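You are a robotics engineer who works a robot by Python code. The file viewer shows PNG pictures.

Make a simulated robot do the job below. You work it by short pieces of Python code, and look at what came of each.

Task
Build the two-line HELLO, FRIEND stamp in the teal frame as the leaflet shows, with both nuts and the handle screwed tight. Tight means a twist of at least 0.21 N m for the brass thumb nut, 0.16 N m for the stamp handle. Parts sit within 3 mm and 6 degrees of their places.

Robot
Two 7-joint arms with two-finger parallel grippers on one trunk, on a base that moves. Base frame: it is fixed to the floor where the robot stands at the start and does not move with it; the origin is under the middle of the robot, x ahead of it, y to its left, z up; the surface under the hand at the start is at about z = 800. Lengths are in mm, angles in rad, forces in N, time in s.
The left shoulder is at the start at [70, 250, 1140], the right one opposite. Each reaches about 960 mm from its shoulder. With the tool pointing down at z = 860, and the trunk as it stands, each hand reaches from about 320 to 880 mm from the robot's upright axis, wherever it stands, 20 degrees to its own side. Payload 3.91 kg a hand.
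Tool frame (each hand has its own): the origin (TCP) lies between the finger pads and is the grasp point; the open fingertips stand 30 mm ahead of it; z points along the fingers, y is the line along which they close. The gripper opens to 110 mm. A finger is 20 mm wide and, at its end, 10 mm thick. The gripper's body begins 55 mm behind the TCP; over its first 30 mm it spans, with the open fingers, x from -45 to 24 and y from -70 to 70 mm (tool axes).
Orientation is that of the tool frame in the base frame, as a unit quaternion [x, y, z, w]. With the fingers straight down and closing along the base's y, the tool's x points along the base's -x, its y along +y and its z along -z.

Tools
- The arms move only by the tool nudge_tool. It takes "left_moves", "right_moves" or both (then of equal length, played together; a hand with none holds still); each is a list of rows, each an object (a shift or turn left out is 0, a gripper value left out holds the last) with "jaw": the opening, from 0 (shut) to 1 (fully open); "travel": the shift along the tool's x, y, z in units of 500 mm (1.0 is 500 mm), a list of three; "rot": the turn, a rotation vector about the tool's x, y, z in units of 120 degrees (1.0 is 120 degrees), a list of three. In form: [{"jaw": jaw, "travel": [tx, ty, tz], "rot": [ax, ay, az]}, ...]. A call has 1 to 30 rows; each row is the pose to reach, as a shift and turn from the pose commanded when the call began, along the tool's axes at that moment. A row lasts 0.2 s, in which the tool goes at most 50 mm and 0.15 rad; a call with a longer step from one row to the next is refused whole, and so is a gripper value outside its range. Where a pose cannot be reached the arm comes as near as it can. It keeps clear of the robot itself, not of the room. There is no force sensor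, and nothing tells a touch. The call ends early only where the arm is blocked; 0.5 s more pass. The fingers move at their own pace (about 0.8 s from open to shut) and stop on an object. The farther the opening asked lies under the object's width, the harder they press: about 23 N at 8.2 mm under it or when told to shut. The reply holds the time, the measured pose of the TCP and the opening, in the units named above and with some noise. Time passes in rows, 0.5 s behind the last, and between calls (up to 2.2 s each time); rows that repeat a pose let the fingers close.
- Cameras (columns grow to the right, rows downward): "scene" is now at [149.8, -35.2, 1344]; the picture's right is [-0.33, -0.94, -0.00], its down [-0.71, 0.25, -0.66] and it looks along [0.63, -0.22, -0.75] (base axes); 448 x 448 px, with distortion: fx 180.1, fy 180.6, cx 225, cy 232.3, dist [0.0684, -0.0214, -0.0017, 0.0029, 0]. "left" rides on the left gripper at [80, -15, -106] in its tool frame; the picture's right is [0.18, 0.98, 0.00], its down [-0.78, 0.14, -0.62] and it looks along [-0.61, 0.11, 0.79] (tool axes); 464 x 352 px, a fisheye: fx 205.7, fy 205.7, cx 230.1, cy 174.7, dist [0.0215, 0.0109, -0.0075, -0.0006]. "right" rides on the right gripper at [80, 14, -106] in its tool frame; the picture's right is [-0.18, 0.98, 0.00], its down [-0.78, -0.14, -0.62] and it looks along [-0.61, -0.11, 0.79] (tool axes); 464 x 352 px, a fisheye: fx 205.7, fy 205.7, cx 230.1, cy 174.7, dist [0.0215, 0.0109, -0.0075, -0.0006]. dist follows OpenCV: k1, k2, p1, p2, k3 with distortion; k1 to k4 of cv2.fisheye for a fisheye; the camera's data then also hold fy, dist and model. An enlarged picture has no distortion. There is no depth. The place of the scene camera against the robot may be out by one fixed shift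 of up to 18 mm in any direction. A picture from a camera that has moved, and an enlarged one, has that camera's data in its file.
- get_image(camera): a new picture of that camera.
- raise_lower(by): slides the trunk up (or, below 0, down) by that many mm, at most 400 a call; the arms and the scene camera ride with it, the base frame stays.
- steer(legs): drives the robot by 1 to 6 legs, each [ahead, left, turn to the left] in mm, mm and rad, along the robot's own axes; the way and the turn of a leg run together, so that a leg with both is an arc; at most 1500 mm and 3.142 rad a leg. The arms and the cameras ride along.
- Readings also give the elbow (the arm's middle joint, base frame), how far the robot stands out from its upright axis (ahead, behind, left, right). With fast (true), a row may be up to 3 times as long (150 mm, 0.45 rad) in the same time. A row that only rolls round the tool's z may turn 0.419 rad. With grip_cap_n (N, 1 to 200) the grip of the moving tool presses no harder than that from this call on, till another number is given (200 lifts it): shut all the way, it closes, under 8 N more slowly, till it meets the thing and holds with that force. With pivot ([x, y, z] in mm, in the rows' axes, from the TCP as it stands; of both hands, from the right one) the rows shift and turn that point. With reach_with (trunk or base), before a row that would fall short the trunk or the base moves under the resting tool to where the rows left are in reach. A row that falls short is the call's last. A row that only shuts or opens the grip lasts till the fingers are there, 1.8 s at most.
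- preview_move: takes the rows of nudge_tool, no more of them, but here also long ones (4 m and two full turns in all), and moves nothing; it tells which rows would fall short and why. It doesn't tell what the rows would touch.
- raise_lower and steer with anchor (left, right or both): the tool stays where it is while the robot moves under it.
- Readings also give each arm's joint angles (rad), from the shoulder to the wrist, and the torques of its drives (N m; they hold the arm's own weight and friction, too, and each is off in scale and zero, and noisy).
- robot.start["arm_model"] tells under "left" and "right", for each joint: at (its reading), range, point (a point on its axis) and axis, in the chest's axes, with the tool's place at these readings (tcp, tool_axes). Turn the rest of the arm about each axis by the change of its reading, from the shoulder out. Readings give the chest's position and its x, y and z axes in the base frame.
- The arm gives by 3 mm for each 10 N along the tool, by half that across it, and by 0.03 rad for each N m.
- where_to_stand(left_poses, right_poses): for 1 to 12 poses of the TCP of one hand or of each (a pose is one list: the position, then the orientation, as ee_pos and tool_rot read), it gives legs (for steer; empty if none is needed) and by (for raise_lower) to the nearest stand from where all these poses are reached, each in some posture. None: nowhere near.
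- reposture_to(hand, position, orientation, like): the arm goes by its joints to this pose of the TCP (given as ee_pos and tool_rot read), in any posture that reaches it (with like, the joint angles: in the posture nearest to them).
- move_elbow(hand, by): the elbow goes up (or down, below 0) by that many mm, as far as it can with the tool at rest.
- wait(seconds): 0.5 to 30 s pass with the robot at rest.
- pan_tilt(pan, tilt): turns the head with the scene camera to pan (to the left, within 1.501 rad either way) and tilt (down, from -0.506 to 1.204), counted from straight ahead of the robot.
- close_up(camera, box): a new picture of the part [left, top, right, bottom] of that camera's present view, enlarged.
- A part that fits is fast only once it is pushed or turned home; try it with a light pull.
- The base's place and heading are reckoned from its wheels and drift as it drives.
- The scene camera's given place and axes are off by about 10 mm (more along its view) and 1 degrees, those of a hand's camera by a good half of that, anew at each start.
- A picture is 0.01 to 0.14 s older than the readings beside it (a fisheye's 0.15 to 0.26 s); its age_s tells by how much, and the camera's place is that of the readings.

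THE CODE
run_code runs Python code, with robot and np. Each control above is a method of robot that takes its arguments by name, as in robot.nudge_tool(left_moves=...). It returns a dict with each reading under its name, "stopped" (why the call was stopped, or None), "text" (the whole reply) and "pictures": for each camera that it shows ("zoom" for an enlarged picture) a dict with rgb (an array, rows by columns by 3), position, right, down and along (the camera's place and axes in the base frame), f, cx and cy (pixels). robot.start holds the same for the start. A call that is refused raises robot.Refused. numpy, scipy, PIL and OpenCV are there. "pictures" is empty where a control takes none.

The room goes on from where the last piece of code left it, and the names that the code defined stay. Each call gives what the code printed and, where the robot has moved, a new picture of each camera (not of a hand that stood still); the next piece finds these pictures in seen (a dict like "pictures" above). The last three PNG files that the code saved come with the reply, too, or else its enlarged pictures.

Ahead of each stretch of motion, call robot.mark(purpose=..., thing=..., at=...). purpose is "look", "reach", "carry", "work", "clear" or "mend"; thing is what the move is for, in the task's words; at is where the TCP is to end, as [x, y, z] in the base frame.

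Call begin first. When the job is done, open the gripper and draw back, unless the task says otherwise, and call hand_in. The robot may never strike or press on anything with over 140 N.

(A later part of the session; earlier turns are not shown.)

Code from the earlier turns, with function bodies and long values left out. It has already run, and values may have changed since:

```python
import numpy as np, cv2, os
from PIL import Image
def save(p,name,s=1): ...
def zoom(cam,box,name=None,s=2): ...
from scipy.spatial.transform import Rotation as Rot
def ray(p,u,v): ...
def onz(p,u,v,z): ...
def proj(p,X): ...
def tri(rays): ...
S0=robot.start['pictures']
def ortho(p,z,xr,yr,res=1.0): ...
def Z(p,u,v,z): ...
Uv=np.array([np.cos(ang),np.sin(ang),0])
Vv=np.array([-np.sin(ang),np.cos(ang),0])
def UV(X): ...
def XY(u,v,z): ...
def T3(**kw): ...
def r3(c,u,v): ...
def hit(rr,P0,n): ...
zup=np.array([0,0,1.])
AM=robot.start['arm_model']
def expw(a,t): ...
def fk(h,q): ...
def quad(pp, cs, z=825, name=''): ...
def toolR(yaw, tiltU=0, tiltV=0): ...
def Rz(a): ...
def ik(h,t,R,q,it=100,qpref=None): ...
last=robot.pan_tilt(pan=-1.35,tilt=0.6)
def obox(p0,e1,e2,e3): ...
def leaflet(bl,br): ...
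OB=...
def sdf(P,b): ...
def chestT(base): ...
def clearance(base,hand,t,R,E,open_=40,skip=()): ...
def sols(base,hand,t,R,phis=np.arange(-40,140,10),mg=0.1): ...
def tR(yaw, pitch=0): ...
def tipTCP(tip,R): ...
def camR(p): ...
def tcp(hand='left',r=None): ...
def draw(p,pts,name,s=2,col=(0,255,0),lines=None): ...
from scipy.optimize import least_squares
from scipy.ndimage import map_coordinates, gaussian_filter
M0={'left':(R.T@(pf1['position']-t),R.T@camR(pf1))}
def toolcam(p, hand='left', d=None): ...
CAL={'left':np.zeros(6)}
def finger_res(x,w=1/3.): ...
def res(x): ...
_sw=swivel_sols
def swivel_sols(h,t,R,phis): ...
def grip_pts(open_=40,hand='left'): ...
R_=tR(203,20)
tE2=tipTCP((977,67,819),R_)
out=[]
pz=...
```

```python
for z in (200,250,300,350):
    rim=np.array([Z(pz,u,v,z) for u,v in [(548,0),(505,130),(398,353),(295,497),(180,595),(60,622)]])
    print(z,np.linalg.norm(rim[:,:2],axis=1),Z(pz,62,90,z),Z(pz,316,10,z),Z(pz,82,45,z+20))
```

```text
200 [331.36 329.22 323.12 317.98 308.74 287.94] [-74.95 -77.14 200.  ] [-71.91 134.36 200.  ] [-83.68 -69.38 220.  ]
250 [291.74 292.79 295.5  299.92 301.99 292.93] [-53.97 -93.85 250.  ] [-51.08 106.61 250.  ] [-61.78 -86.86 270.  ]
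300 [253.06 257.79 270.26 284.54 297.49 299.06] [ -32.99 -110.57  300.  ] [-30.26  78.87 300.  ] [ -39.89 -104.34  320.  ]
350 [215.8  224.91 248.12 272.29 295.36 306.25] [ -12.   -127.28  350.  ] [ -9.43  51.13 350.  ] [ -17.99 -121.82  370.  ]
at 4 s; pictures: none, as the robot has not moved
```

```python
out=[]
for U_ in (200,250):
  for V_ in (60,130,200):
    for hd in (-20,-30,-45):
      for zc in (1300,1380,1460):
        base=(U_,V_,hd,zc);ss=[s for s in sols(base,'left',tE2,R_,phis=np.array([60,80,100]),mg=0.1) if s[1][5]<0]
        if len(ss)>=3:
            c=[int(clearance(base,'left',tE2,R_,E)[0][0]) for ph,q,m,E in ss]
            out.append((min(c),base,c,ss[1][1]))
out.sort(key=lambda x:-x[0])
for o in out[:14]:print(o)
tg=[((530,-220,860),90),((490,-220,960),90),((490,-120,860),90),((503,331,850),213),((456,385,850),-83),((497,442,850),22),((564,378,850),154),((561,430,850),112),((561,563,850),24),((441,634,850),43),((539,30,850),104),((456,385,980),0)]
out=[]
for U_ in (0,50,100):
  for V_ in (0,60,120):
    for hd in (-10,-20,-30):
      for zc in (1200,1300,1400):
        base=(U_,V_,hd,zc);sc=[]
        for t,y in tg:
            ss=[s for s in sols(base,'left',t,tR(y),phis=np.array([80]),mg=-9) if s[1][5]<0 and s[1][1]<np.pi/2]
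            if not ss: sc.append(-1);continue
            q=ss[0][1];lim=AM['left']['lim'];mg=np.minimum(q-lim[:,0],lim[:,1]-q)[:6].min()
            sc.append(min(mg,q[3]-0.5,np.pi/2-q[1]))
        out.append((round(min(sc),2),base,np.array(sc)))
out.sort(key=lambda x:-x[0])
for o in out[:8]:print(o)
```

```text
(50, (250, 130, -45, 1460), [64, 57, 50], array([ 0.79,  0.82, -1.52,  1.22,  0.78, -1.  ,  1.95]))
(46, (250, 200, -45, 1460), [64, 55, 46], array([ 0.9 ,  0.67, -1.63,  1.08,  0.87, -1.01,  1.96]))
(42, (250, 60, -45, 1460), [64, 62, 42], array([ 0.62,  0.94, -1.34,  1.32,  0.71, -0.98,  1.9 ]))
(42, (250, 130, -30, 1460), [64, 64, 42], array([ 0.99,  0.46, -1.77,  0.97,  0.91, -0.96,  1.82]))
(42, (250, 200, -30, 1460), [64, 59, 42], array([ 1.02,  0.27, -1.82,  0.75,  1.02, -0.95,  1.78]))
(41, (200, 200, -45, 1380), [64, 49, 41], array([ 1.03,  0.76, -1.63,  1.15,  0.97, -1.09,  1.85]))
(40, (250, 60, -45, 1380), [64, 42, 40], array([ 0.71,  1.08, -1.35,  1.54,  0.77, -1.11,  1.91]))
(40, (250, 130, -30, 1380), [64, 46, 40], array([ 1.11,  0.57, -1.78,  1.22,  0.94, -1.09,  1.88]))
(40, (250, 200, -30, 1380), [64, 47, 40], array([ 1.15,  0.4 , -1.82,  1.05,  1.01, -1.09,  1.86]))
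(39, (200, 200, -45, 1460), [64, 61, 39], array([ 0.91,  0.62, -1.6 ,  0.88,  0.95, -0.95,  1.78]))
(37, (250, 60, -30, 1460), [64, 64, 37], array([ 0.93,  0.62, -1.69,  1.11,  0.83, -0.95,  1.81]))
(35, (200, 130, -45, 1460), [64, 62, 35], array([ 0.82,  0.77, -1.5 ,  1.04,  0.87, -0.95,  1.79]))
(35, (250, 60, -30, 1380), [64, 50, 35], array([ 1.06,  0.73, -1.72,  1.34,  0.87, -1.08,  1.85]))
(35, (250, 200, -20, 1300), [59, 43, 35], array([ 1.29,  0.22, -1.86,  1.03,  1.12, -1.18,  1.78]))
(np.float64(0.25), (100, 0, -10, 1400), array([0.25, 0.29, 0.44, 0.39, 0.42, 0.41, 0.39, 0.38, 0.39, 0.34, 0.52, 0.27]))
(np.float64(0.23), (0, 60, -20, 1400), array([0.3 , 0.39, 0.56, 0.4 , 0.39, 0.39, 0.4 , 0.38, 0.39, 0.33, 0.65, 0.23]))
(np.float64(0.21), (50, 60, -20, 1400), array([0.31, 0.37, 0.51, 0.39, 0.45, 0.45, 0.38, 0.38, 0.44, 0.21, 0.59, 0.24]))
(np.float64(0.2), (50, 0, -10, 1400), array([0.25, 0.31, 0.49, 0.42, 0.38, 0.38, 0.44, 0.4 , 0.38, 0.48, 0.58, 0.2 ]))
(np.float64(0.18), (0, 0, -10, 1400), array([0.23, 0.32, 0.51, 0.47, 0.39, 0.39, 0.5 , 0.46, 0.42, 0.41, 0.63, 0.18]))
(np.float64(0.17), (0, 0, -20, 1400), array([0.47, 0.54, 0.56, 0.38, 0.44, 0.43, 0.38, 0.38, 0.4 , 0.34, 0.7 , 0.17]))
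(np.float64(0.13), (0, 60, -10, 1300), array([0.14, 0.21, 0.42, 0.44, 0.28, 0.26, 0.44, 0.36, 0.26, 0.31, 0.63, 0.13]))
(np.float64(0.13), (0, 120, -30, 1400), array([0.34, 0.47, 0.59, 0.38, 0.47, 0.49, 0.38, 0.4 , 0.45, 0.13, 0.68, 0.16]))
at 4 s; pictures: none, as the robot has not moved
```

```python
Rt=np.stack([Uv,Vv,zup],1)   # table -> base
HD0=37.2
def base_now():
    x,y,h=last['robot x, y, heading'];u,v,_=UV([x,y,0]);return (u,v,np.degrees(h)+HD0,last['chest position'][2])
def pose(hand='left'):
    t,R=tcp(hand);return Rt.T@t,Rt.T@R
def ypr(R):
    M=R@np.diag([1,-1,-1.]);e=Rot.from_matrix(M).as_euler('ZYX',degrees=True);return np.array([e[0],e[1],e[2]])
def Rypr(a):
    return Rot.from_euler('ZYX',a,degrees=True).as_matrix()@np.diag([1,-1,-1.])
print(ypr(tR(203,20)))
def status(hand='left'):
    t,R=pose(hand);print('t=%.0f'%last['clock'],'base',np.array(base_now()),hand,t,'ypr',ypr(R),'open',last[hand+'_opening'],'q',np.array(last[hand+'_joint angles']),'tau',np.array(last[hand+'_joint torques']),'elbow',UV(last[hand+'_elbow']),'stopped',last['stopped'])
def mark(purpose,thing,uvz): robot.mark(purpose=purpose,thing=thing,at=[float(x) for x in XY(*uvz)])
def leg_to(u,v,hd,frm=None):
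    b=frm or base_now();th=np.radians(hd-b[2]);d=Rz(-np.radians(b[2]))@np.array([u-b[0],v-b[1],0])
    d=Rz(-th/2)@d/np.sinc(th/2/np.pi);return [float(d[0]),float(d[1]),float(th)]
def drive(u,v,hd):
    global last
    last=robot.steer(legs=[leg_to(u,v,hd)]);status()
mark('reach','letter block E',(977,67,850))
last=robot.raise_lower(by=260);status()
drive(240,130,-40)
last=robot.pan_tilt(pan=0.5,tilt=0.9)
print(last['text'])
```

```text
[-157.   20.    0.]
t=8 base [  -0.69   -1.4    37.26 1399.1 ] left [ 463.24  403.6  1390.3 ] ypr [-142.57   -0.23   -0.12] open 109.8 q [ 1.62  0.28 -1.15  1.45  1.56 -2.01  1.17] tau [29.33 -1.68  9.47 -0.61  0.07 -0.01  0.47] elbow [ 156.65  550.65 1424.  ] stopped None
t=12 base [ 241.97  138.22  -36.2  1399.  ] left [ 762.46 -191.73 1391.5 ] ypr [143.78  -0.07  -0.09] open 109.8 q [ 1.62  0.28 -1.15  1.45  1.56 -2.01  1.17] tau [28.01 -2.58  9.32 -0.35 -0.14  0.2   0.27] elbow [ 819.15  142.94 1425.9 ] stopped None
clock: 13.8
left_ee_pos: [491.8, -615.7, 1391.2]
left_tool_rot: [0.598, 0.802, 0.001, 0.0]
left_opening: 109.8
left_joint angles: [1.618, 0.281, -1.145, 1.445, 1.56, -2.012, 1.173]
left_joint torques: [28.81, -1.82, 9.62, -0.45, -0.02, -0.03, 0.39]
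left_elbow: [738.9, -381.4, 1425.9]
right_ee_pos: [-2.4, -545.6, 1311.6]
right_tool_rot: [0.599, 0.801, 0.002, -0.001]
right_opening: 110.2
right_joint angles: [0.836, 1.34, -0.419, 2.21, -1.436, 2.004, -2.335]
right_joint torques: [10.73, 11.61, 8.0, -1.36, 0.09, -0.02, 0.03]
right_elbow: [-289.4, -371.8, 1344.3]
trunk travel left (down, up): [-834.0, 106.0]
robot x, y, heading: [276.3, -36.1, -1.281]
stands out: [665.0, 290.0, 424.0, 721.0]
chest position: [276.1, -43.9, 1397.8]
chest axes: [[0.2845, -0.9587, -0.0036], [0.9587, 0.2844, 0.0014], [-0.0004, -0.0039, 1.0]]
head pan, tilt: [0.501, 0.901]
at 14 s; pictures: scene, right, left
```

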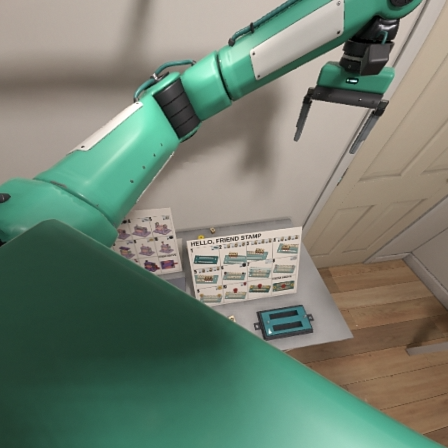

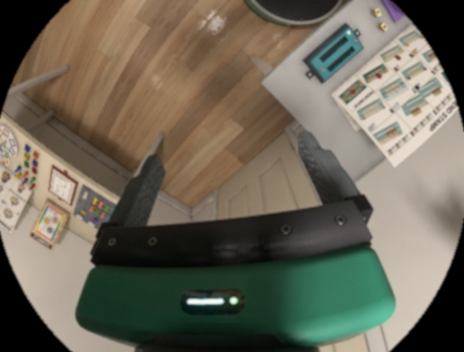

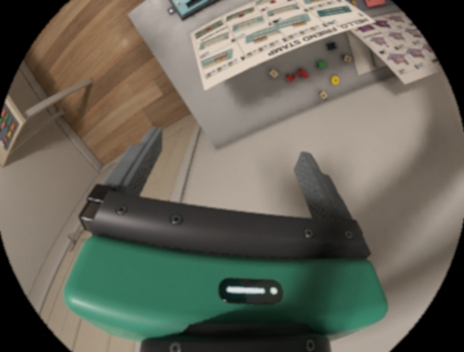

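```python
def tabcam(p,hand='left'):
    # picture with corrected mount, expressed in the table frame; also the tool pose it implies
    tm,Rm=M0[hand];Rc=camR(p);Rtool=Rc@Rm.T;ttool=p['position']-Rtool@tm
    q=toolcam(p,hand);o=dict(q)
    o['Rtool']=Rt.T@Rtool;o['ttool']=Rt.T@ttool
    o['position']=o['ttool']+o['Rtool']@q['position']
    for k in('right','down','along'):o[k]=o['Rtool']@q[k]
    o['raw']=p
    return o
def tabscene(p):
    o=dict(p)
    for k in('position','right','down','along'):o[k]=Rt.T@p[k]
    return o
pb1=tabcam(zoom('left',[255,25,375,125],'z1.png'))
print(pb1['ttool'],ypr(pb1['Rtool']),pose()[0],ypr(pose()[1]))
pb2=tabcam(zoom('left',[255,50,310,105],'z2.png'))
pb3=tabcam(zoom('left',[335,0,445,110],'z3.png'))
```

```text
[ 760.72 -192.36 1389.15] [143.78  -0.08  -0.1 ] [ 763.99 -193.08 1391.2 ] [143.78  -0.07  -0.09]
at 14 s; pictures: z1.png, z2.png, z3.png
```

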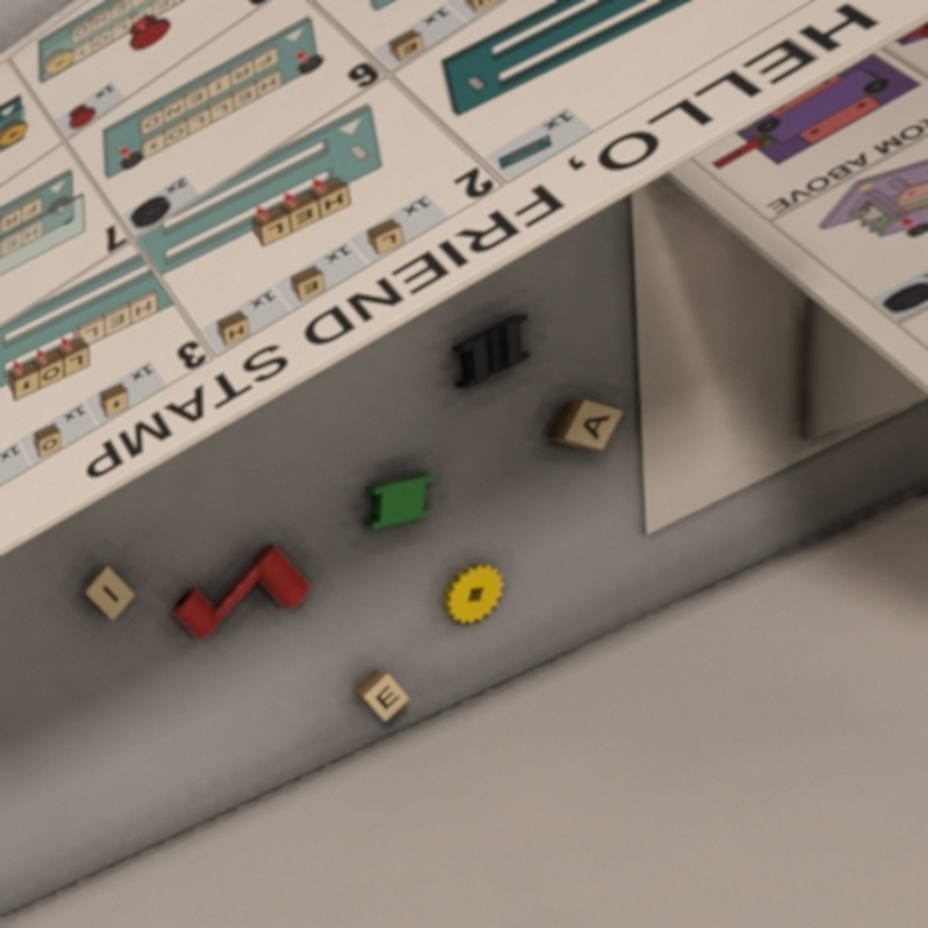

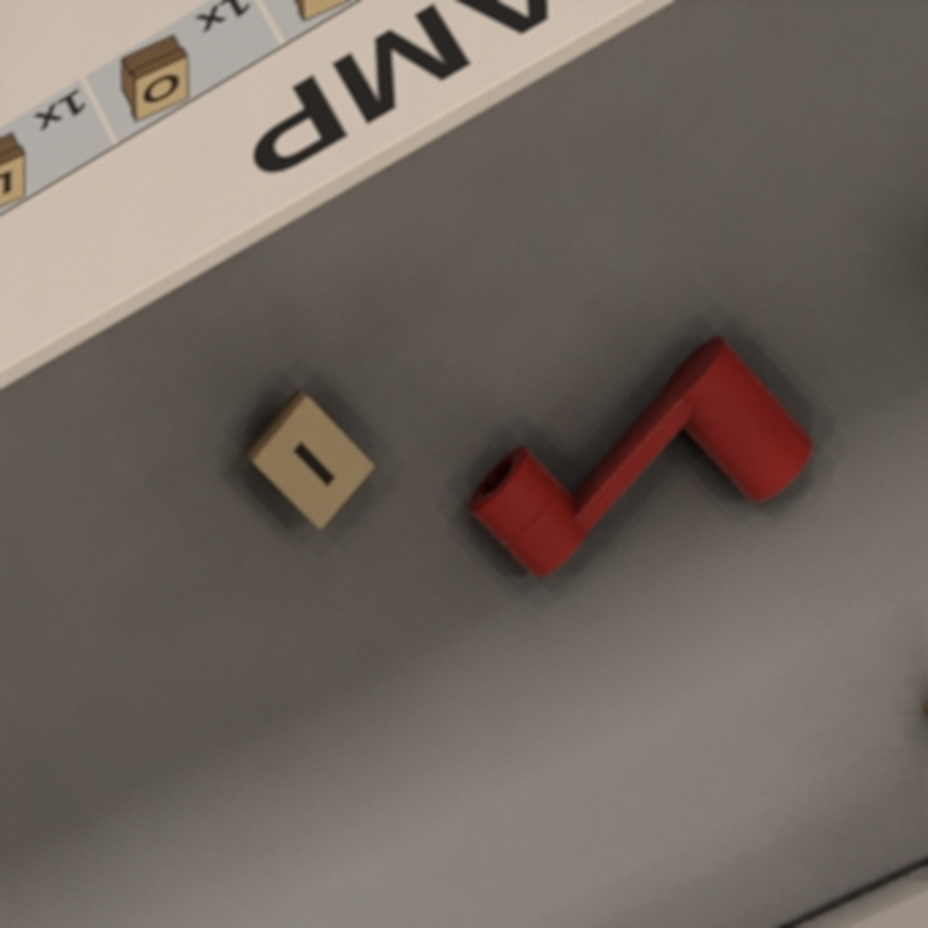

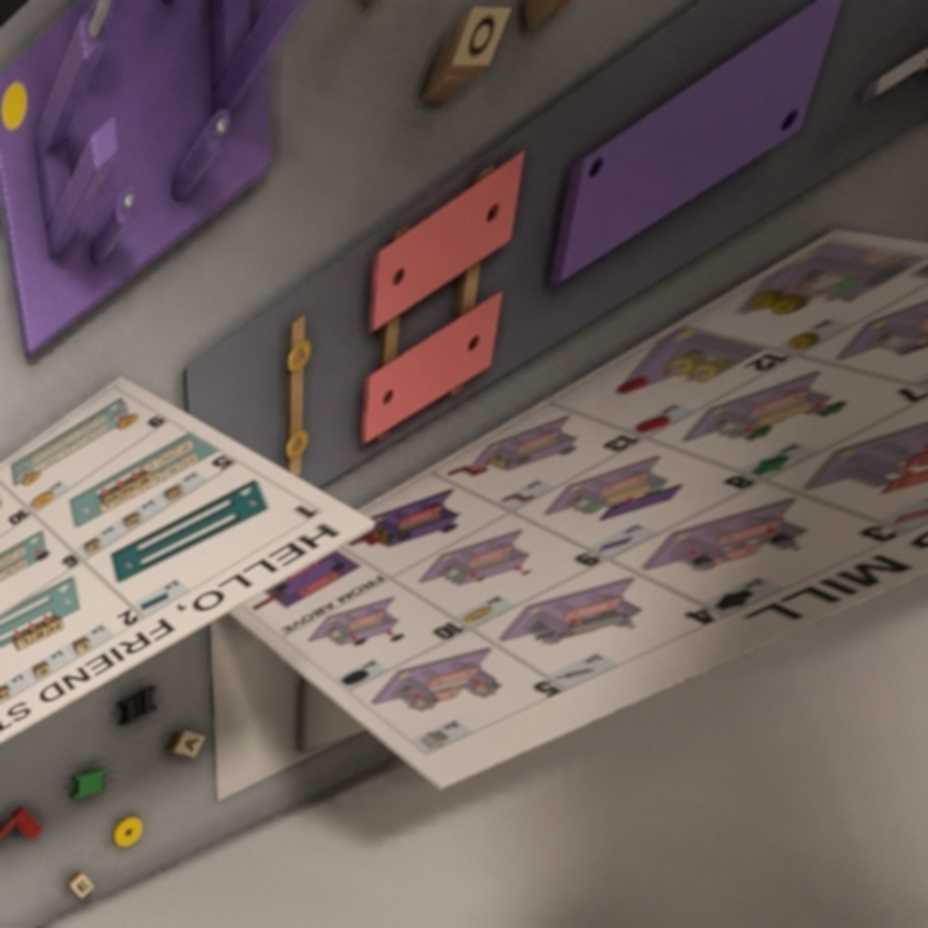

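```python
def Z(p,u,v,z): return onz(p,(u+.5)/2-.5,(v+.5)/2-.5,z)
def quad(pp,cs,z=828,name=''):
    c=np.array([Z(pp,u,v,z) for u,v in cs]);up=(c[0]+c[1]-c[2]-c[3])/2;rt=(c[1]+c[2]-c[0]-c[3])/2
    print(name,c.mean(0),'len up %.1f rt %.1f'%(np.linalg.norm(up),np.linalg.norm(rt)),'up angle %.1f / %.1f'%(np.degrees(np.arctan2(up[1],up[0])),np.degrees(np.arctan2(rt[1],rt[0]))+90))
quad(pb2,[(252,460),(307,395),(375,466),(320,530)],name='I')
for nm,u,v,z in [('E',386,697,828),('wall',5,914,800),('wall',400,732,800),('wall',920,496,800),('gear',475,594,808),('green',400,502,815),('black',490,350,815),('A',594,424,828),('crank1',195,613,808),('crank2',283,578,808),('foot',647,533,802)]:
    print(nm,Z(pb1,u,v,z))
print('top edge',Z(pb1,0,555,1066),Z(pb1,925,40,1066),'TL',Z(pb3,376,524,1066),'BL',Z(pb3,118,377,803),'mill TR',Z(pb3,442,789,1066),'purple',Z(pb3,28,352,810))
for k in('left','right'):
    t,R=tcp(k);print(k,R.T@(seen[k]['position']-t),R.T@(robot.get_image(camera=k)['pictures'][k]['position']-t))
pe=tabcam(zoom('left',[312,83,336,107],'z1.png'))
ps1=tabscene(zoom('scene',[180,205,255,280],'z2.png'))
```

```text
I [845.17 -81.85 828.  ] len up 23.8 rt 17.8 up angle -155.3 / 204.9
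E [978.26  57.39 828.  ]
wall [1025.36 -218.15  800.  ]
wall [1017.82   71.29  800.  ]
wall [1012.21  367.93  800.  ]
gear [948.7  122.65 808.  ]
green [876.23  85.86 815.  ]
black [825.09 139.91 815.  ]
A [881.46 182.22 828.  ]
crank1 [883.31 -35.53 808.  ]
crank2 [887.9   18.02 808.  ]
foot [961.6  221.66 802.  ]
top edge [ 757.46 -142.04 1066.  ] [ 753.48  153.95 1066.  ] TL [ 747.93  159.28 1066.  ] BL [599.47 152.86 803.  ] mill TR [ 918.56  220.27 1066.  ] purple [556.74  87.78 810.  ]
left [  81.59  -14.81 -106.73] [  81.59  -14.81 -106.73]
right [  80.22   16.33 -106.25] [  80.22   16.33 -106.25]
at 14 s; pictures: z1.png, z2.png
```

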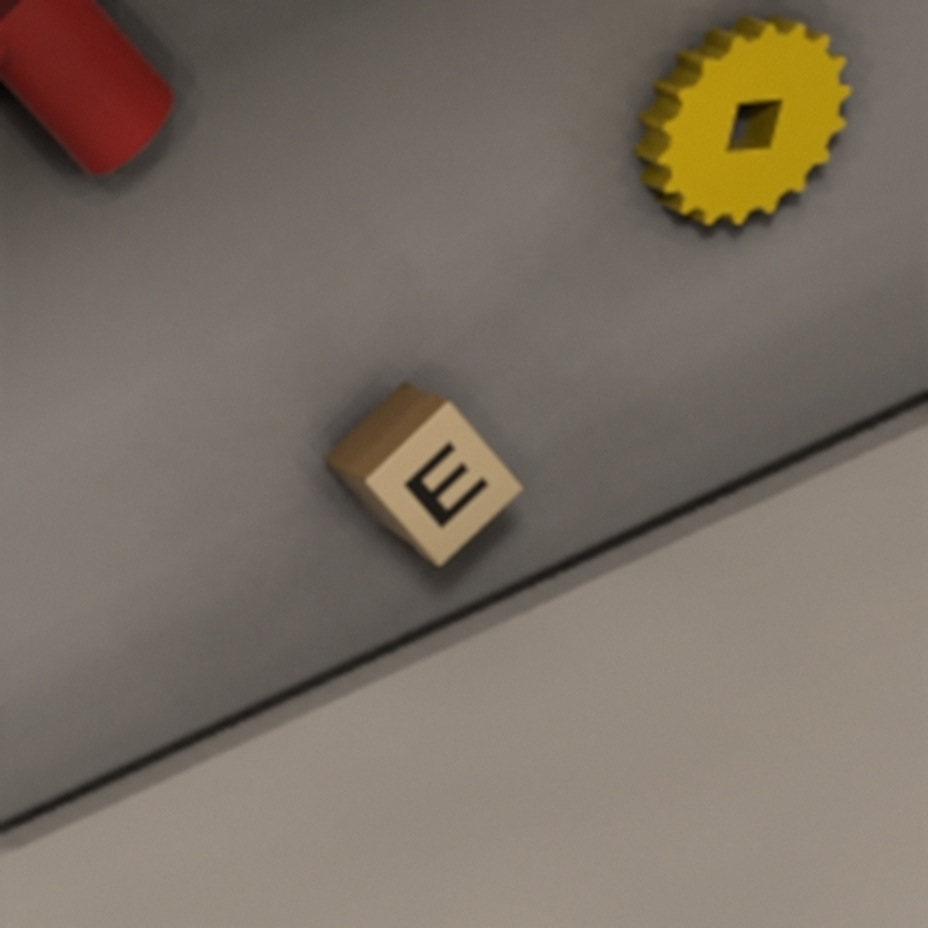

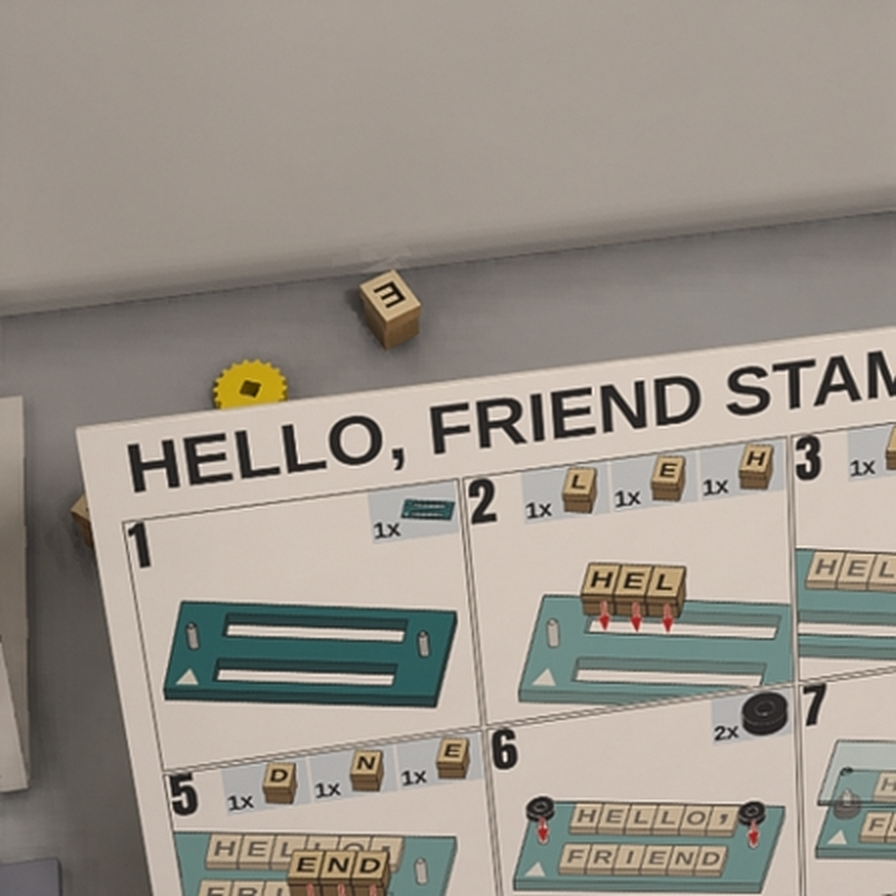

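```python
prev=last
last=robot.wait(seconds=0.5)
for k in('left','right'):
    t,R=tcp(k);pp=robot.get_image(camera=k)['pictures'][k];print(k,t,t-tcp(k,prev)[0],pp['position'],R.T@(pp['position']-t))
print(last['chest position'],last['robot x, y, heading'],last['clock'])
```

```text
left [ 491.8 -615.7 1391.1] [ 0.   0.  -0.1] [ 454.2 -541.8 1498. ] [  81.68  -14.78 -106.83]
right [  -2.3 -545.6 1311.7] [0.1 0.  0.1] [  -9.4 -464.5 1418.2] [  80.18   16.55 -106.15]
[276.1, -43.9, 1397.8] [276.3, -36.1, -1.281] 14.3
at 14 s; pictures: scene
```

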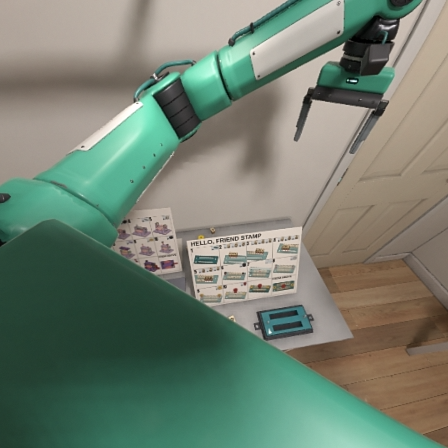

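```python
def chk(r,cams):
    for k in('left','right'):
        c=np.array(r['chest position']);Rc=np.array(r['chest axes']).T
        t,R,_,_=fk(k,np.array(r[k+'_joint angles']));tt,RR=tcp(k,r)
        m=np.array([80,-15,-106.]) if k=='left' else np.array([80,14,-106.])
        print(k,'fk',t,'reading',Rc.T@(tt-c),'cam',Rc.T@(cams[k]['position']-RR@m-c),'world diff reading-cam',tt-(cams[k]['position']-RR@m))
chk(robot.start,S0);chk(last,{k:robot.get_image(camera=k)['pictures'][k] for k in('left','right')})
```

```text
left fk [603.52  43.73  -3.95] reading [608.23  42.39  -7.37] cam [609.48  44.06  -4.7 ] world diff reading-cam [-1.26 -1.67 -2.67]
right fk [ 398.4  -408.5   -83.03] reading [ 402.42 -409.83  -85.64] cam [ 403.7  -410.34  -85.46] world diff reading-cam [-1.29  0.51 -0.17]
left fk [603.19  44.59  -3.18] reading [609.58  44.11  -4.56] cam [607.89  44.33  -3.73] world diff reading-cam [ 0.27 -1.68 -0.83]
right fk [ 397.95 -407.75  -81.98] reading [ 402.08 -409.76  -84.03] cam [ 401.9  -407.2   -83.88] world diff reading-cam [-2.4  -0.9  -0.15]
at 14 s; pictures: none, as the robot has not moved
```

```python
MOUNT={'left':M0['left'][0]+CAL['left'][:3]}
def tabcam(p,hand='left'):
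    tm,Rm=M0[hand];Rtool=camR(p)@Rm.T
    q=toolcam(p,hand);o=dict(q)
    o['Rtool']=Rt.T@Rtool;o['ttool']=pose(hand)[0];o['tcam']=Rt.T@(p['position']-Rtool@np.array([80,-15,-106.]))
    o['position']=o['ttool']+o['Rtool']@q['position']
    for k in('right','down','along'):o[k]=o['Rtool']@q[k]
    o['raw']=p;o['open']=last[hand+'_opening']
    return o
OB['hello']=leaflet((600,160),(612,-268));OB['mill']=leaflet((768,655),(772,220))
base=base_now()
for nm,t,R in [('E2',tipTCP((978,57,819),tR(204,20)),tR(204,20)),('I',(845,-82,851),tR(115)),('Iup',(865,-82,1000),tR(115))]+[(str(t),t,tR(y)) for t,y in tg]:
    ss=sols(base,'left',t,R,phis=np.arange(20,140,15),mg=0.05)
    print(nm,[(int(round(ph)),int(clearance(base,'left',np.array(t,float),R,E)[0][0])) for ph,q,m,E in ss if q[5]<0],[q for ph,q,m,E in ss if abs(ph-80)<1 and q[5]<0],int(clearance(base,'left',np.array(t,float),R,np.zeros(3))[1][0]))
```

```text
E2 [(50, 62), (65, 62), (80, 47), (95, 41), (110, 29), (125, 5)] [array([ 1.05,  0.66, -1.72,  1.21,  0.92, -1.08,  1.91])] 17
I [(50, 34), (65, 34), (80, 31), (95, 23), (110, 4), (125, -26)] [array([ 1.14,  0.45, -1.84,  1.19,  1.34, -1.02,  0.36])] 28
Iup [(50, 107), (65, 107), (80, 107), (95, 107), (110, 100), (125, 55)] [array([ 1.38,  0.57, -1.82,  1.43,  1.45, -1.2 ,  0.4 ])] 30
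(530, -220, 860) [(50, 144), (65, 124), (80, 101), (95, 74), (110, 41), (125, 37)] [array([ 1.2 , -0.09, -2.1 ,  1.32,  1.29, -1.03,  0.65])] 58
(490, -220, 960) [(50, 217), (65, 195), (80, 163), (95, 117), (110, 64), (125, 39)] [array([ 1.36, -0.1 , -2.02,  1.55,  1.35, -1.15,  0.8 ])] 142
(490, -120, 860) [(65, 129), (80, 96), (95, 60), (110, 15), (125, 15)] [array([ 1.21,  0.02, -2.19,  1.67,  1.09, -1.03,  0.96])] 92
(503, 331, 850) [(20, 88), (35, 88), (35, 88), (50, 88), (50, 88), (65, 88), (80, 88), (95, 88), (110, 88), (125, 88)] [array([-0.96,  0.65, -0.19,  2.26,  0.2 , -1.18,  1.79])] -9
(456, 385, 850) [] [] 32
(497, 442, 850) [(95, 165), (110, 165)] [] 99
(564, 378, 850) [(20, 116), (35, 116), (35, 116), (50, 116), (65, 116), (80, 116), (95, 116), (110, 116), (125, 116)] [array([-1.01,  0.66,  0.05,  2.2 ,  0.42, -1.13,  0.55])] 36
(561, 430, 850) [(20, 155), (80, 155), (95, 155), (110, 155), (125, 155)] [array([-1.1 ,  0.47,  0.26,  2.16,  0.5 , -1.11, -0.49])] 113
(561, 563, 850) [(95, 192), (110, 192)] [] 142
(441, 634, 850) [(95, 146)] [] 24
(539, 30, 850) [(65, 74), (80, 51), (95, 33), (110, 46), (125, 68)] [array([ 1.15,  0.39, -2.24,  1.97,  0.79, -1.06,  1.24])] 22
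(456, 385, 980) [] [] 94
at 14 s; pictures: none, as the robot has not moved
```

```python
def dense(wps,rad=60):
    # wps: array of [u,v,z,yaw,pitch,roll]; corners rounded with quadratic blends
    W_=np.array(wps,float);wt=np.array([1,1,1,5.5,5.5,5.5])
    pts=[W_[0]]
    for i in range(1,len(W_)-1):
        a,b,c=W_[i-1:i+2];la=np.linalg.norm((b-a)[:3])+1e-9;lc=np.linalg.norm((c-b)[:3])+1e-9
        r_=rad[i-1] if hasattr(rad,'__len__') else rad
        p0=b+(a-b)*min(r_/la,0.5);p1=b+(c-b)*min(r_/lc,0.5)
        pts+=[pts[-1]+(p0-pts[-1])*s for s in np.linspace(0,1,30)[1:]] if True else []
        pts+=[(1-s)**2*p0+2*s*(1-s)*b+s*s*p1 for s in np.linspace(0,1,30)[1:]]
    pts+=[pts[-1]+(W_[-1]-pts[-1])*s for s in np.linspace(0,1,30)[1:]]
    return np.array(pts)
def timed(D,vmax=44,wmax=0.135,nmin=2,acc=0.4):
    Rs=Rot.from_matrix(np.array([Rypr(d[3:]) for d in D]))
    ds=np.maximum(np.linalg.norm(np.diff(D[:,:3],axis=0),axis=1)/vmax,(Rs[:-1].inv()*Rs[1:]).magnitude()/wmax)+1e-9
    S=np.r_[0,np.cumsum(ds)];L=S[-1]
    n=nmin
    while True:
        k=np.arange(n);v=np.minimum(1,np.minimum(k+1,(n-k)*0.8)*acc)
        if v.sum()>=L:break
        n+=1
    s=np.cumsum(v)/v.sum()*L
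    return np.stack([np.interp(s,S,D[:,j]) for j in range(6)],1)
def cur6(hand='left',near=None):
    t,R=pose(hand);a=ypr(R)
    near=YAW[hand] if near is None else near
    a[0]+=360*np.round((near-a[0])/360);return np.r_[t,a]
YAW={'left':144,'right':144}
def to_rows(P6,t0,R0,jaws=None):
    rows=[];prev=np.zeros(3)
    for i,d in enumerate(P6):
        rv=Rot.from_matrix(R0.T@Rypr(d[3:])).as_rotvec();n=np.linalg.norm(rv)
        if n>1e-6:
            c=[rv,rv*(1-2*np.pi/n),rv*(1+2*np.pi/n)];rv=min(c,key=lambda x:np.linalg.norm(x-prev))
        prev=rv
        row={'travel':[float(x) for x in R0.T@(d[:3]-t0)/500],'rot':[float(x) for x in rv/np.radians(120)]}
        if jaws is not None and jaws[i] is not None: row['jaw']=float(np.clip(jaws[i]/110,0,1))
        rows.append(row)
    return rows
def check(P6,hand='left',open_=45,base=None,phis=(60,80,95),skip=(),verbose=True):
    base=base or base_now();res={ph:(1e9,'') for ph in phis};g=(1e9,'');qs=[]
    for d in P6:
        R=Rypr(d[3:]);ss=[s for s in sols(base,hand,d[:3],R,phis=np.array(phis),mg=-9) if s[1][5]*(1 if hand=='left' else -1)<0 and s[1][1]<np.pi/2]
        if not ss: print('  out of reach',d);continue
        for ph,q,m,E in ss:
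            a,gg=clearance(base,hand,d[:3],R,E,open_,skip);k=int(round(ph));res[k]=min(res[k],(round(float(a[0])),a[1]));g=min(g,(round(float(gg[0])),gg[1]))
            if k==phis[len(phis)//2]:qs.append(q)
    qs=np.array(qs)
    if verbose: print('  arm clear',res,'hand clear',g,'\n  qmin',qs.min(0),'qmax',qs.max(0))
    return res,g
def plan(wps,hand='left',rad=60,**kw):
    return timed(dense([cur6(hand)]+[list(w)+[0]*(6-len(w)) for w in wps],rad),**kw)
def run(P6,hand='left',jaw=None,jaws=None,cap=None,hold=0,show=True,**kw):
    global last
    P6=np.array(list(P6)+[P6[-1]]*hold)
    if jaws is None: jaws=[jaw]*len(P6)
    nch=int(np.ceil(len(P6)/30));cuts=np.linspace(0,len(P6),nch+1).astype(int)
    t0,R0=pose(hand)
    for a,b in zip(cuts[:-1],cuts[1:]):
        rows=to_rows(P6[a:b],t0,R0,jaws[a:b])
        pv=robot.preview_move(**{hand+'_moves':rows})['text']
        if 'every row is in reach' not in pv: print('PREVIEW:',pv);raise RuntimeError('not in reach')
        args={hand+'_moves':rows,**kw}
        if cap is not None: args['grip_cap_n']=cap
        last=robot.nudge_tool(**args);YAW[hand]=P6[b-1][3]
        if last['stopped']: print('STOPPED',last['text']);raise RuntimeError('stopped')
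        t0,R0=P6[b-1][:3],Rypr(P6[b-1][3:])
    if show: status(hand);print('   err',cur6(hand)-P6[-1])
def swivel(hand='left'):
    c,Rc=chestT(base_now());t,R=pose(hand);E=UV(last[hand+'_elbow'])
    ss=sols(base_now(),hand,t,R,phis=np.arange(-90,180,1),mg=-9);return min(ss,key=lambda s:np.linalg.norm(s[3]-E))[0]
print(swivel())
tpre=tipTCP((962,50,885),tR(204,20))
P=plan([[890,0,1200,195,12],[*tpre,204,20]],rad=120);print(len(P),tpre);check(P,phis=(60,80,95,108))
print(robot.preview_move(left_moves=to_rows(P,*pose()))['text'])
```

```text
108.0
16 [952.63  45.83 913.19]
  arm clear {60: (79, 'wall'), 80: (79, 'wall'), 95: (67, 'mill'), 108: (55, 'hello')} hand clear (34, 'wall') 
  qmin [ 0.94  0.34 -1.45  1.41  0.79 -1.84  1.17] qmax [ 1.75  0.83 -1.38  1.78  1.7  -1.33  1.86]
every row is in reach
at 14 s; pictures: scene
```

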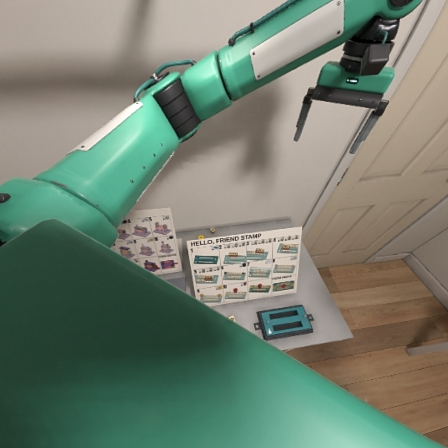

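```python
mark('reach','letter block E',(966,52,847))
pe0=tabcam(pe['raw'])
P=plan([[915,20,1110,200,16]]);run(P,jaw=46)
print(swivel())
def look(X,half=20,name=None,hand='left',s=2):
    # enlarged picture around table point X, half = half-size in mm at that range
    full=tabcam(robot.get_image(camera=hand)['pictures'][hand],hand)
    u,v=proj(full,X)[0];h=max(np.arctan(half/np.linalg.norm(np.array(X)-full['position']))*205.7,6)
    b=[int(round(x)) for x in (max(u-h,0),max(v-h,0),min(u+h,464),min(v+h,352))]
    return tabcam(zoom(hand,b,name,s),hand)
pe1=look((978,57,828),45,'z1.png');print(pe1['ttool']-pe1['tcam'])
```

```text
t=17 base [ 241.91  138.3   -36.2  1399.1 ] left [ 910.74   20.63 1107.8 ] ypr [-160.     15.92   -0.08] open 46.0 q [ 1.4   0.87 -1.61  1.79  1.16 -1.52  1.94] tau [23.66  0.03 10.58  0.98 -0.2   0.02  0.46] elbow [ 837.05  371.59 1351.2 ] stopped None
   err [-4.26  0.63 -2.2  -0.   -0.08 -0.08]
88.0
[-0.33 -1.72 -1.41]
at 17 s; pictures: scene, left, z1.png
```

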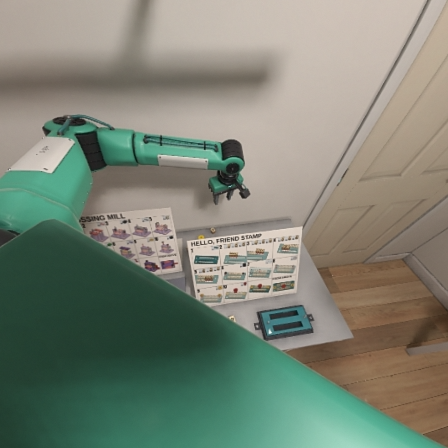

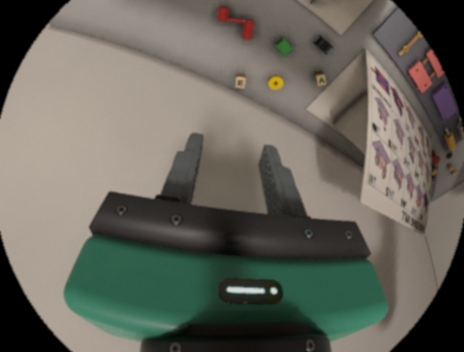

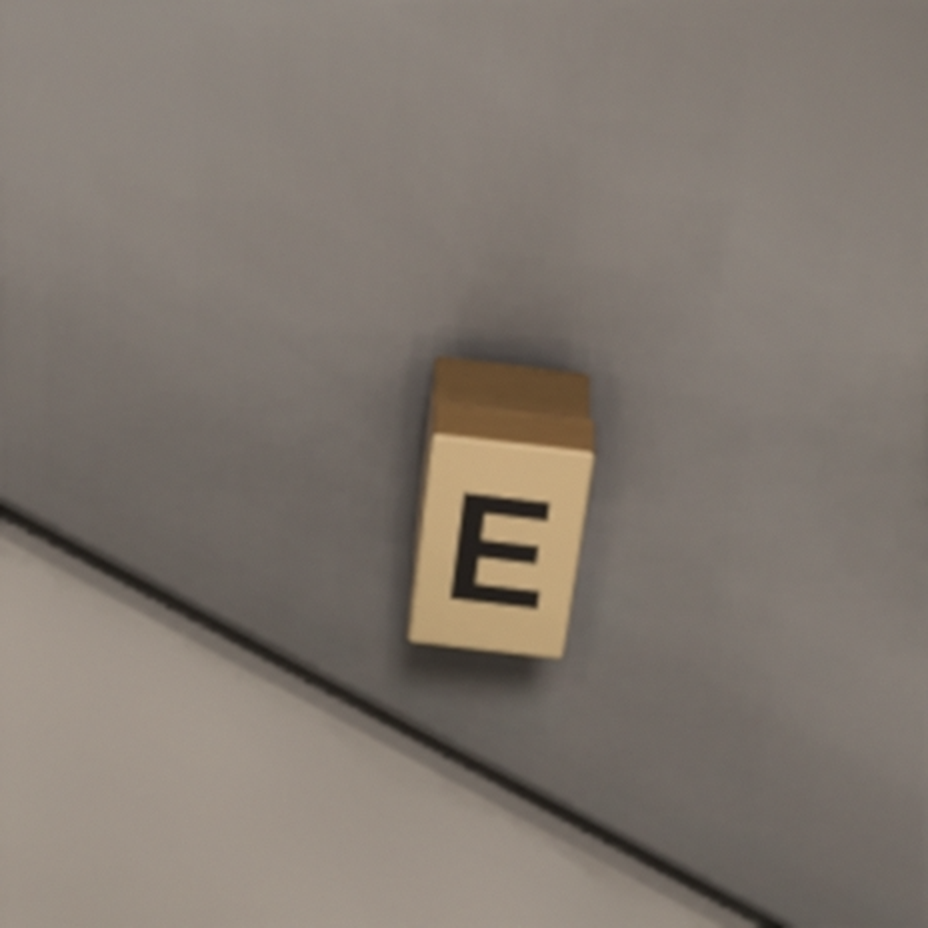

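```python
def edgepts(p,segs,rng=6,n=14,trim=0.12,pol=None,sig=1.0,minp=1.0):
    im=gaussian_filter(p['rgb'].astype(float),(sig,sig,0));H,Wd=im.shape[:2];out=[]
    offs=np.arange(-rng,rng+.01,0.5)
    for i,(A,B) in enumerate(segs):
        a,b=proj(p,[A,B]);L=np.linalg.norm(b-a)
        if L<4:continue
        tg_=(b-a)/L;nr=np.array([-tg_[1],tg_[0]])
        for s in np.linspace(trim,1-trim,n):
            c=a+(b-a)*s
            if not(rng+3<c[0]<Wd-rng-3 and rng+3<c[1]<H-rng-3):continue
            pts=c+offs[:,None,None]*nr+np.array([-2,-1,0,1,2.])[None,:,None]*tg_
            pr=np.stack([map_coordinates(im[...,k],[pts[...,1],pts[...,0]],order=1).mean(1) for k in range(3)],1)
            d=np.gradient(pr,0.5,axis=0);g=np.linalg.norm(d,axis=1)
            if pol is not None and pol[i]: g=g*(np.sign(d.sum(1))*pol[i]>0)
            j=np.argmax(g*np.exp(-0.5*(offs/rng)**2))
            if j<2 or j>len(offs)-3 or g[j]<minp:continue
            lo=j;hi=j
            while lo>0 and g[lo-1]>0.6*g[j] and j-lo<8:lo-=1
            while hi<len(g)-1 and g[hi+1]>0.6*g[j] and hi-j<8:hi+=1
            w=g[lo:hi+1]-0.55*g[j];o=(w*offs[lo:hi+1]).sum()/w.sum()
            out.append((i,*(c+o*nr),g[j]))
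    return np.array(out).reshape(-1,4)
def edgeres(p,segs,E):
    S_=np.array(segs,float);a=proj(p,S_[:,0]);b=proj(p,S_[:,1]);i=E[:,0].astype(int);d=(b-a)[i];d/=np.linalg.norm(d,axis=1)[:,None];e=E[:,1:3]-a[i]
    return d[:,0]*e[:,1]-d[:,1]*e[:,0]
def fitmodel(ps,segf,x0,free,rngs=(10,5,3),prior=None,**kw):
    ps=ps if isinstance(ps,list) else [ps];x=np.array(x0,float);free=list(free)
    for rg in rngs:
        Es=[edgepts(p,segf(x),rg,**kw) for p in ps]
        def f(y):
            xx=x.copy();xx[free]=y
            r=[edgeres(p,segf(xx),E) for p,E in zip(ps,Es) if len(E)]
            return np.concatenate(r+([prior(xx)] if prior else []))
        s=least_squares(f,x[free],loss='soft_l1',f_scale=0.5);x[free]=s.x
    return x,float(np.median(np.abs(s.fun))),Es
def showsegs(p,segs,name,s=2,E=None):
    S_=np.array(segs,float).reshape(-1,3);im=cv2.resize(p['rgb'],None,fx=s,fy=s,interpolation=cv2.INTER_CUBIC).copy()
    uv=((proj(p,S_)+.5)*s-.5).reshape(-1,2,2)
    for a,b in uv:
        if np.abs([a,b]).max()<2e4: cv2.line(im,tuple(int(round(x*16)) for x in a),tuple(int(round(x*16)) for x in b),(0,255,0),1,cv2.LINE_AA,4)
    Image.fromarray(im).save(name)
BL,BW,BH=24.,18.,28.
def topsegs(x):
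    # x: u,v,z,up angle,(L,W)
    L_,W_=(x[4],x[5]) if len(x)>4 else (BL,BW);R=Rz(np.radians(x[3]))
    c=[x[:3]+R@np.array([a*L_/2,b*W_/2,0]) for a,b in[(1,1),(1,-1),(-1,-1),(-1,1)]]
    return [(c[i],c[(i+1)%4]) for i in range(4)]
def coarse(p,segf,x0,du=8,dy=8,step=0.7,ystep=2.5,signed=True):
    im=gaussian_filter(p['rgb'].astype(float).mean(2),2.0);gy,gx=np.gradient(im);best=(-1e9,None)
    g=np.arange(-du,du+.01,step);D=np.array([(a,b,0) for a in g for b in g])
    for a in np.arange(-dy,dy+.01,ystep):
        x=np.array(x0,float);x[3]+=a;sg=np.array(segf(x));s=np.linspace(.1,.9,8)[None,:,None]
        P_=(sg[:,:1]*(1-s)+sg[:,1:]*s).reshape(-1,3);t=proj(p,sg[:,1])-proj(p,sg[:,0]);t/=np.linalg.norm(t,axis=1)[:,None];nr=np.repeat(np.stack([-t[:,1],t[:,0]],1),8,0)
        uv=proj(p,(P_[None]+D[:,None]).reshape(-1,3));c=[uv[:,1],uv[:,0]]
        v=map_coordinates(gx,c,order=1).reshape(len(D),-1)*nr[:,0]+map_coordinates(gy,c,order=1).reshape(len(D),-1)*nr[:,1]
        sc=(np.sign(v)*np.sqrt(np.abs(v))).sum(1) if signed else np.sqrt(np.abs(v)).sum(1);j=sc.argmax()
        if sc[j]>best[0]: y=x.copy();y[:3]+=D[j];best=(sc[j],y)
    return best[1]
def findblock(p,x0,du=8,dy=8,free=(0,1,3),name=None):
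    x=coarse(p,topsegs,x0,du,dy);x,r,E=fitmodel(p,topsegs,x,free,pol=[1]*4)
    if name: showsegs(p,topsegs(x),name)
    return x,r,E[0]
OBS=[]
for pp in (pe0,pe1):
    x,r,E=findblock(pp,[978,57,828,204,24,18],free=(0,1,3,4,5),name='z1.png');print(x,r)
    OBS.append(('E2',pp,E))
print(Z(pe1,0,510,800),Z(pe1,775,927,800))
pf3=tabcam(zoom('left',[175,115,295,235],'z2.png'));
pw=tabcam(zoom('left',[200,0,400,140],'z3.png'));
```

```text
[982.98  57.56 828.   204.56  23.87  17.74] 0.11089925564345826
[980.71  63.94 828.   204.64  23.91  17.77] 0.05495502170760336
[1020.82   17.57  800.  ] [1017.85  129.73  800.  ]
at 17 s; pictures: z1.png, z2.png, z3.png
```

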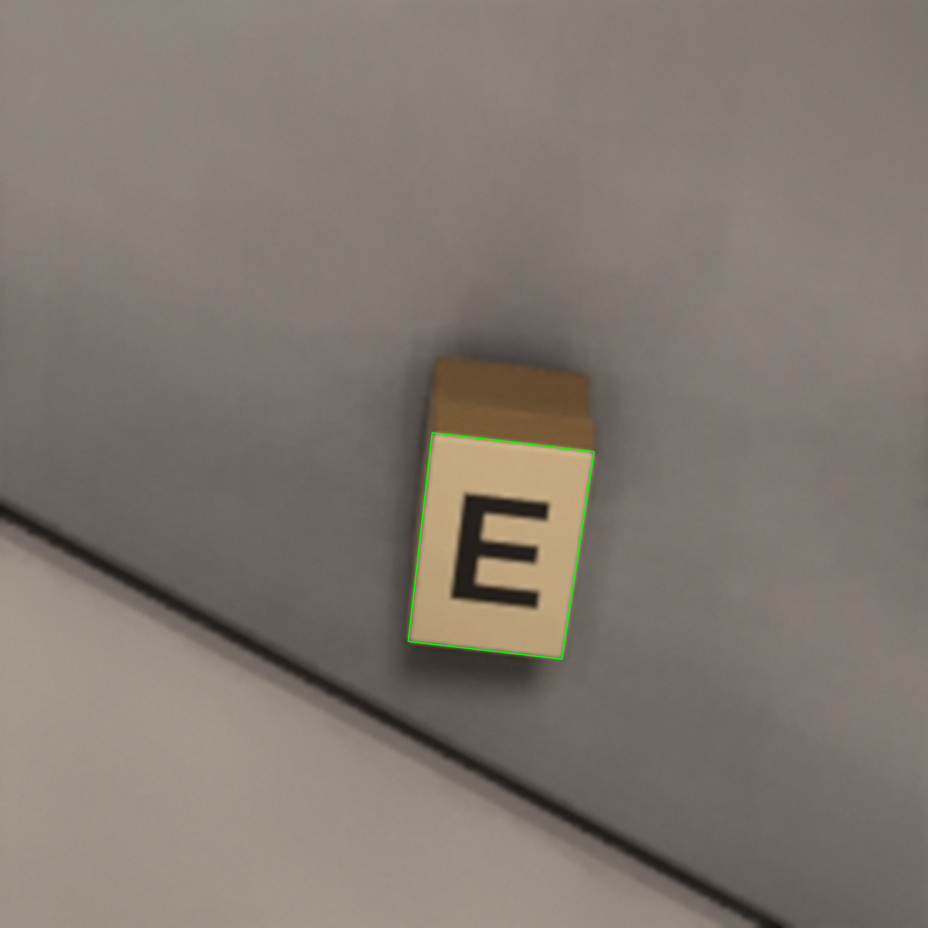

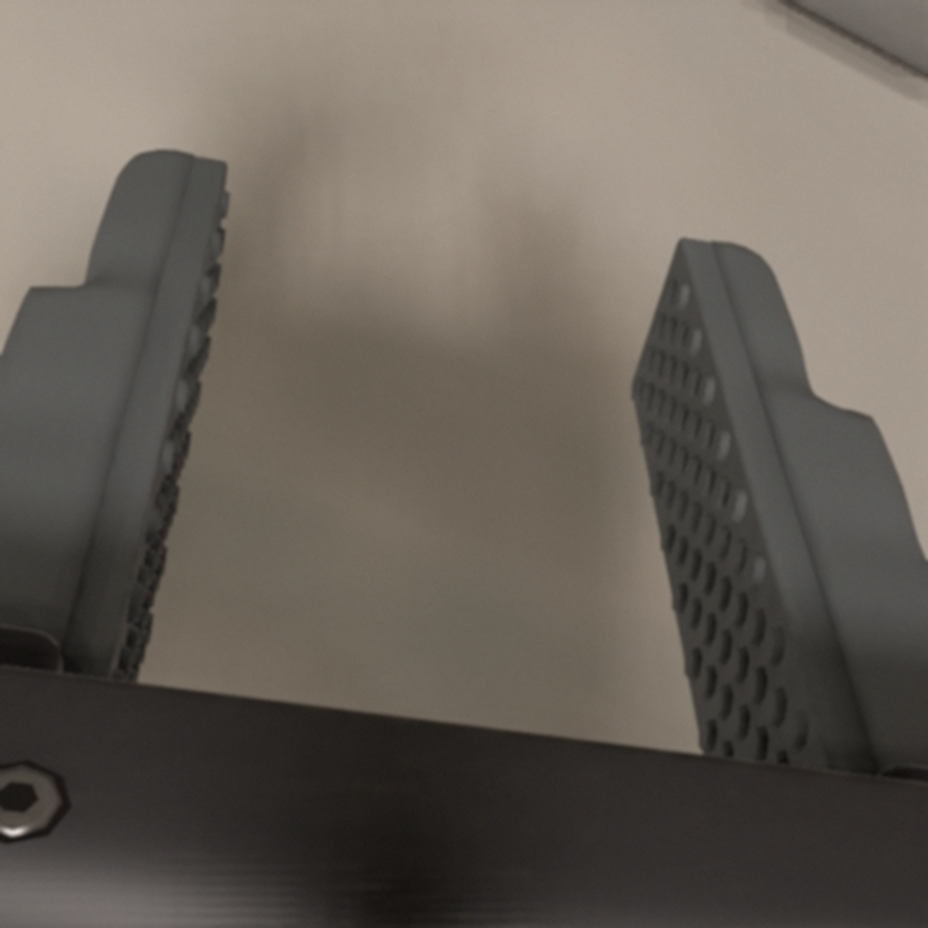

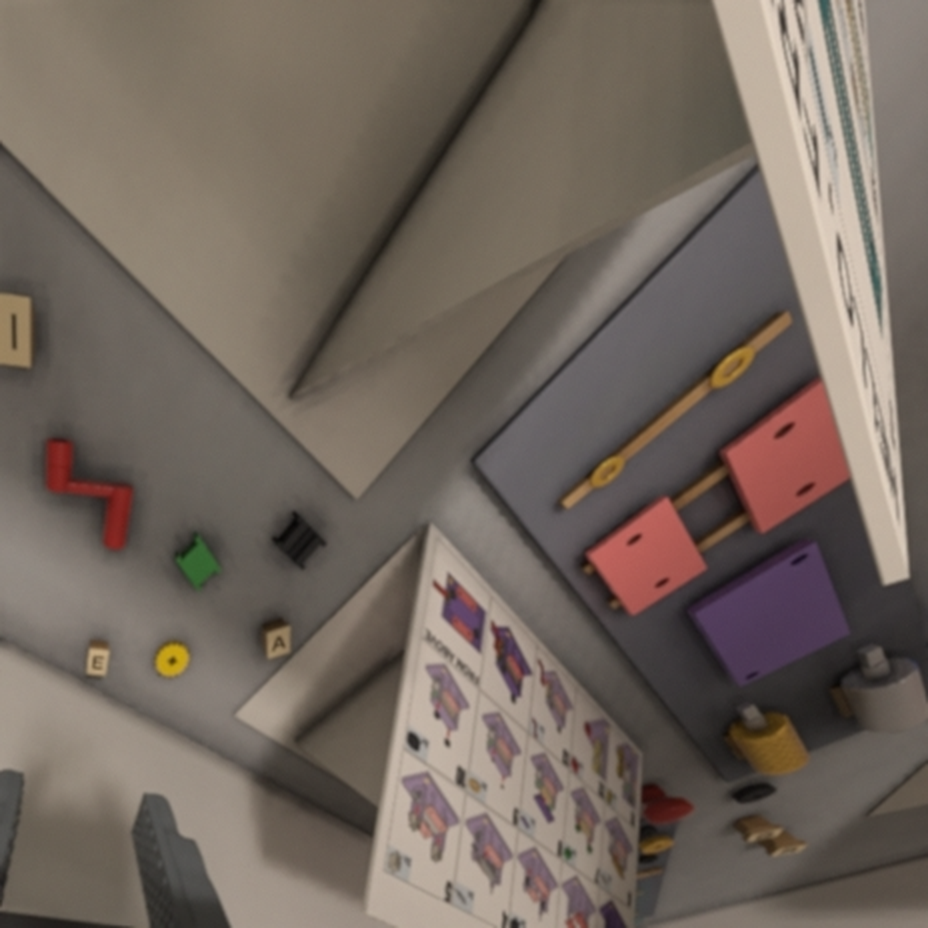

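```python
tpre=tipTCP((966,57,875),tR(204.6,20))
P=plan([[*tpre,204.6,20]]);check(P);run(P);print(swivel())
pe2=look((980,63,828),30,'z1.png');print(pe2['ttool']-pe2['tcam'])
x,r,E=findblock(pe2,[980,63,828,204.6,24,18],free=(0,1,3,4,5),name='z1.png');print(x,r);OBS.append(('E2',pe2,E))
```

```text
arm clear {60: (74, 'wall'), 80: (74, 'mill'), 95: (60, 'mill')} hand clear (29, 'wall') 
  qmin [ 1.14  0.73 -1.82  1.38  0.94 -1.39  1.97] qmax [ 1.52  0.83 -1.74  1.73  1.22 -1.18  1.98]
t=19 base [ 241.91  138.3   -36.2  1399.3 ] left [959.43  56.21 905.3 ] ypr [-155.39   20.04   -0.01] open 46.0 q [ 1.13  0.76 -1.73  1.43  0.92 -1.19  1.99] tau [24.24  3.18  8.87  1.85 -0.49  0.03  0.53] elbow [ 823.2   348.65 1264.8 ] stopped None
   err [ 2.76  3.48  2.11  0.01  0.04 -0.01]
81.0
[ 0.01 -2.02 -1.25]
[975.85  65.02 828.   204.88  23.14  17.08] 0.10823305464486177
at 19 s; pictures: scene, left, z1.png
```

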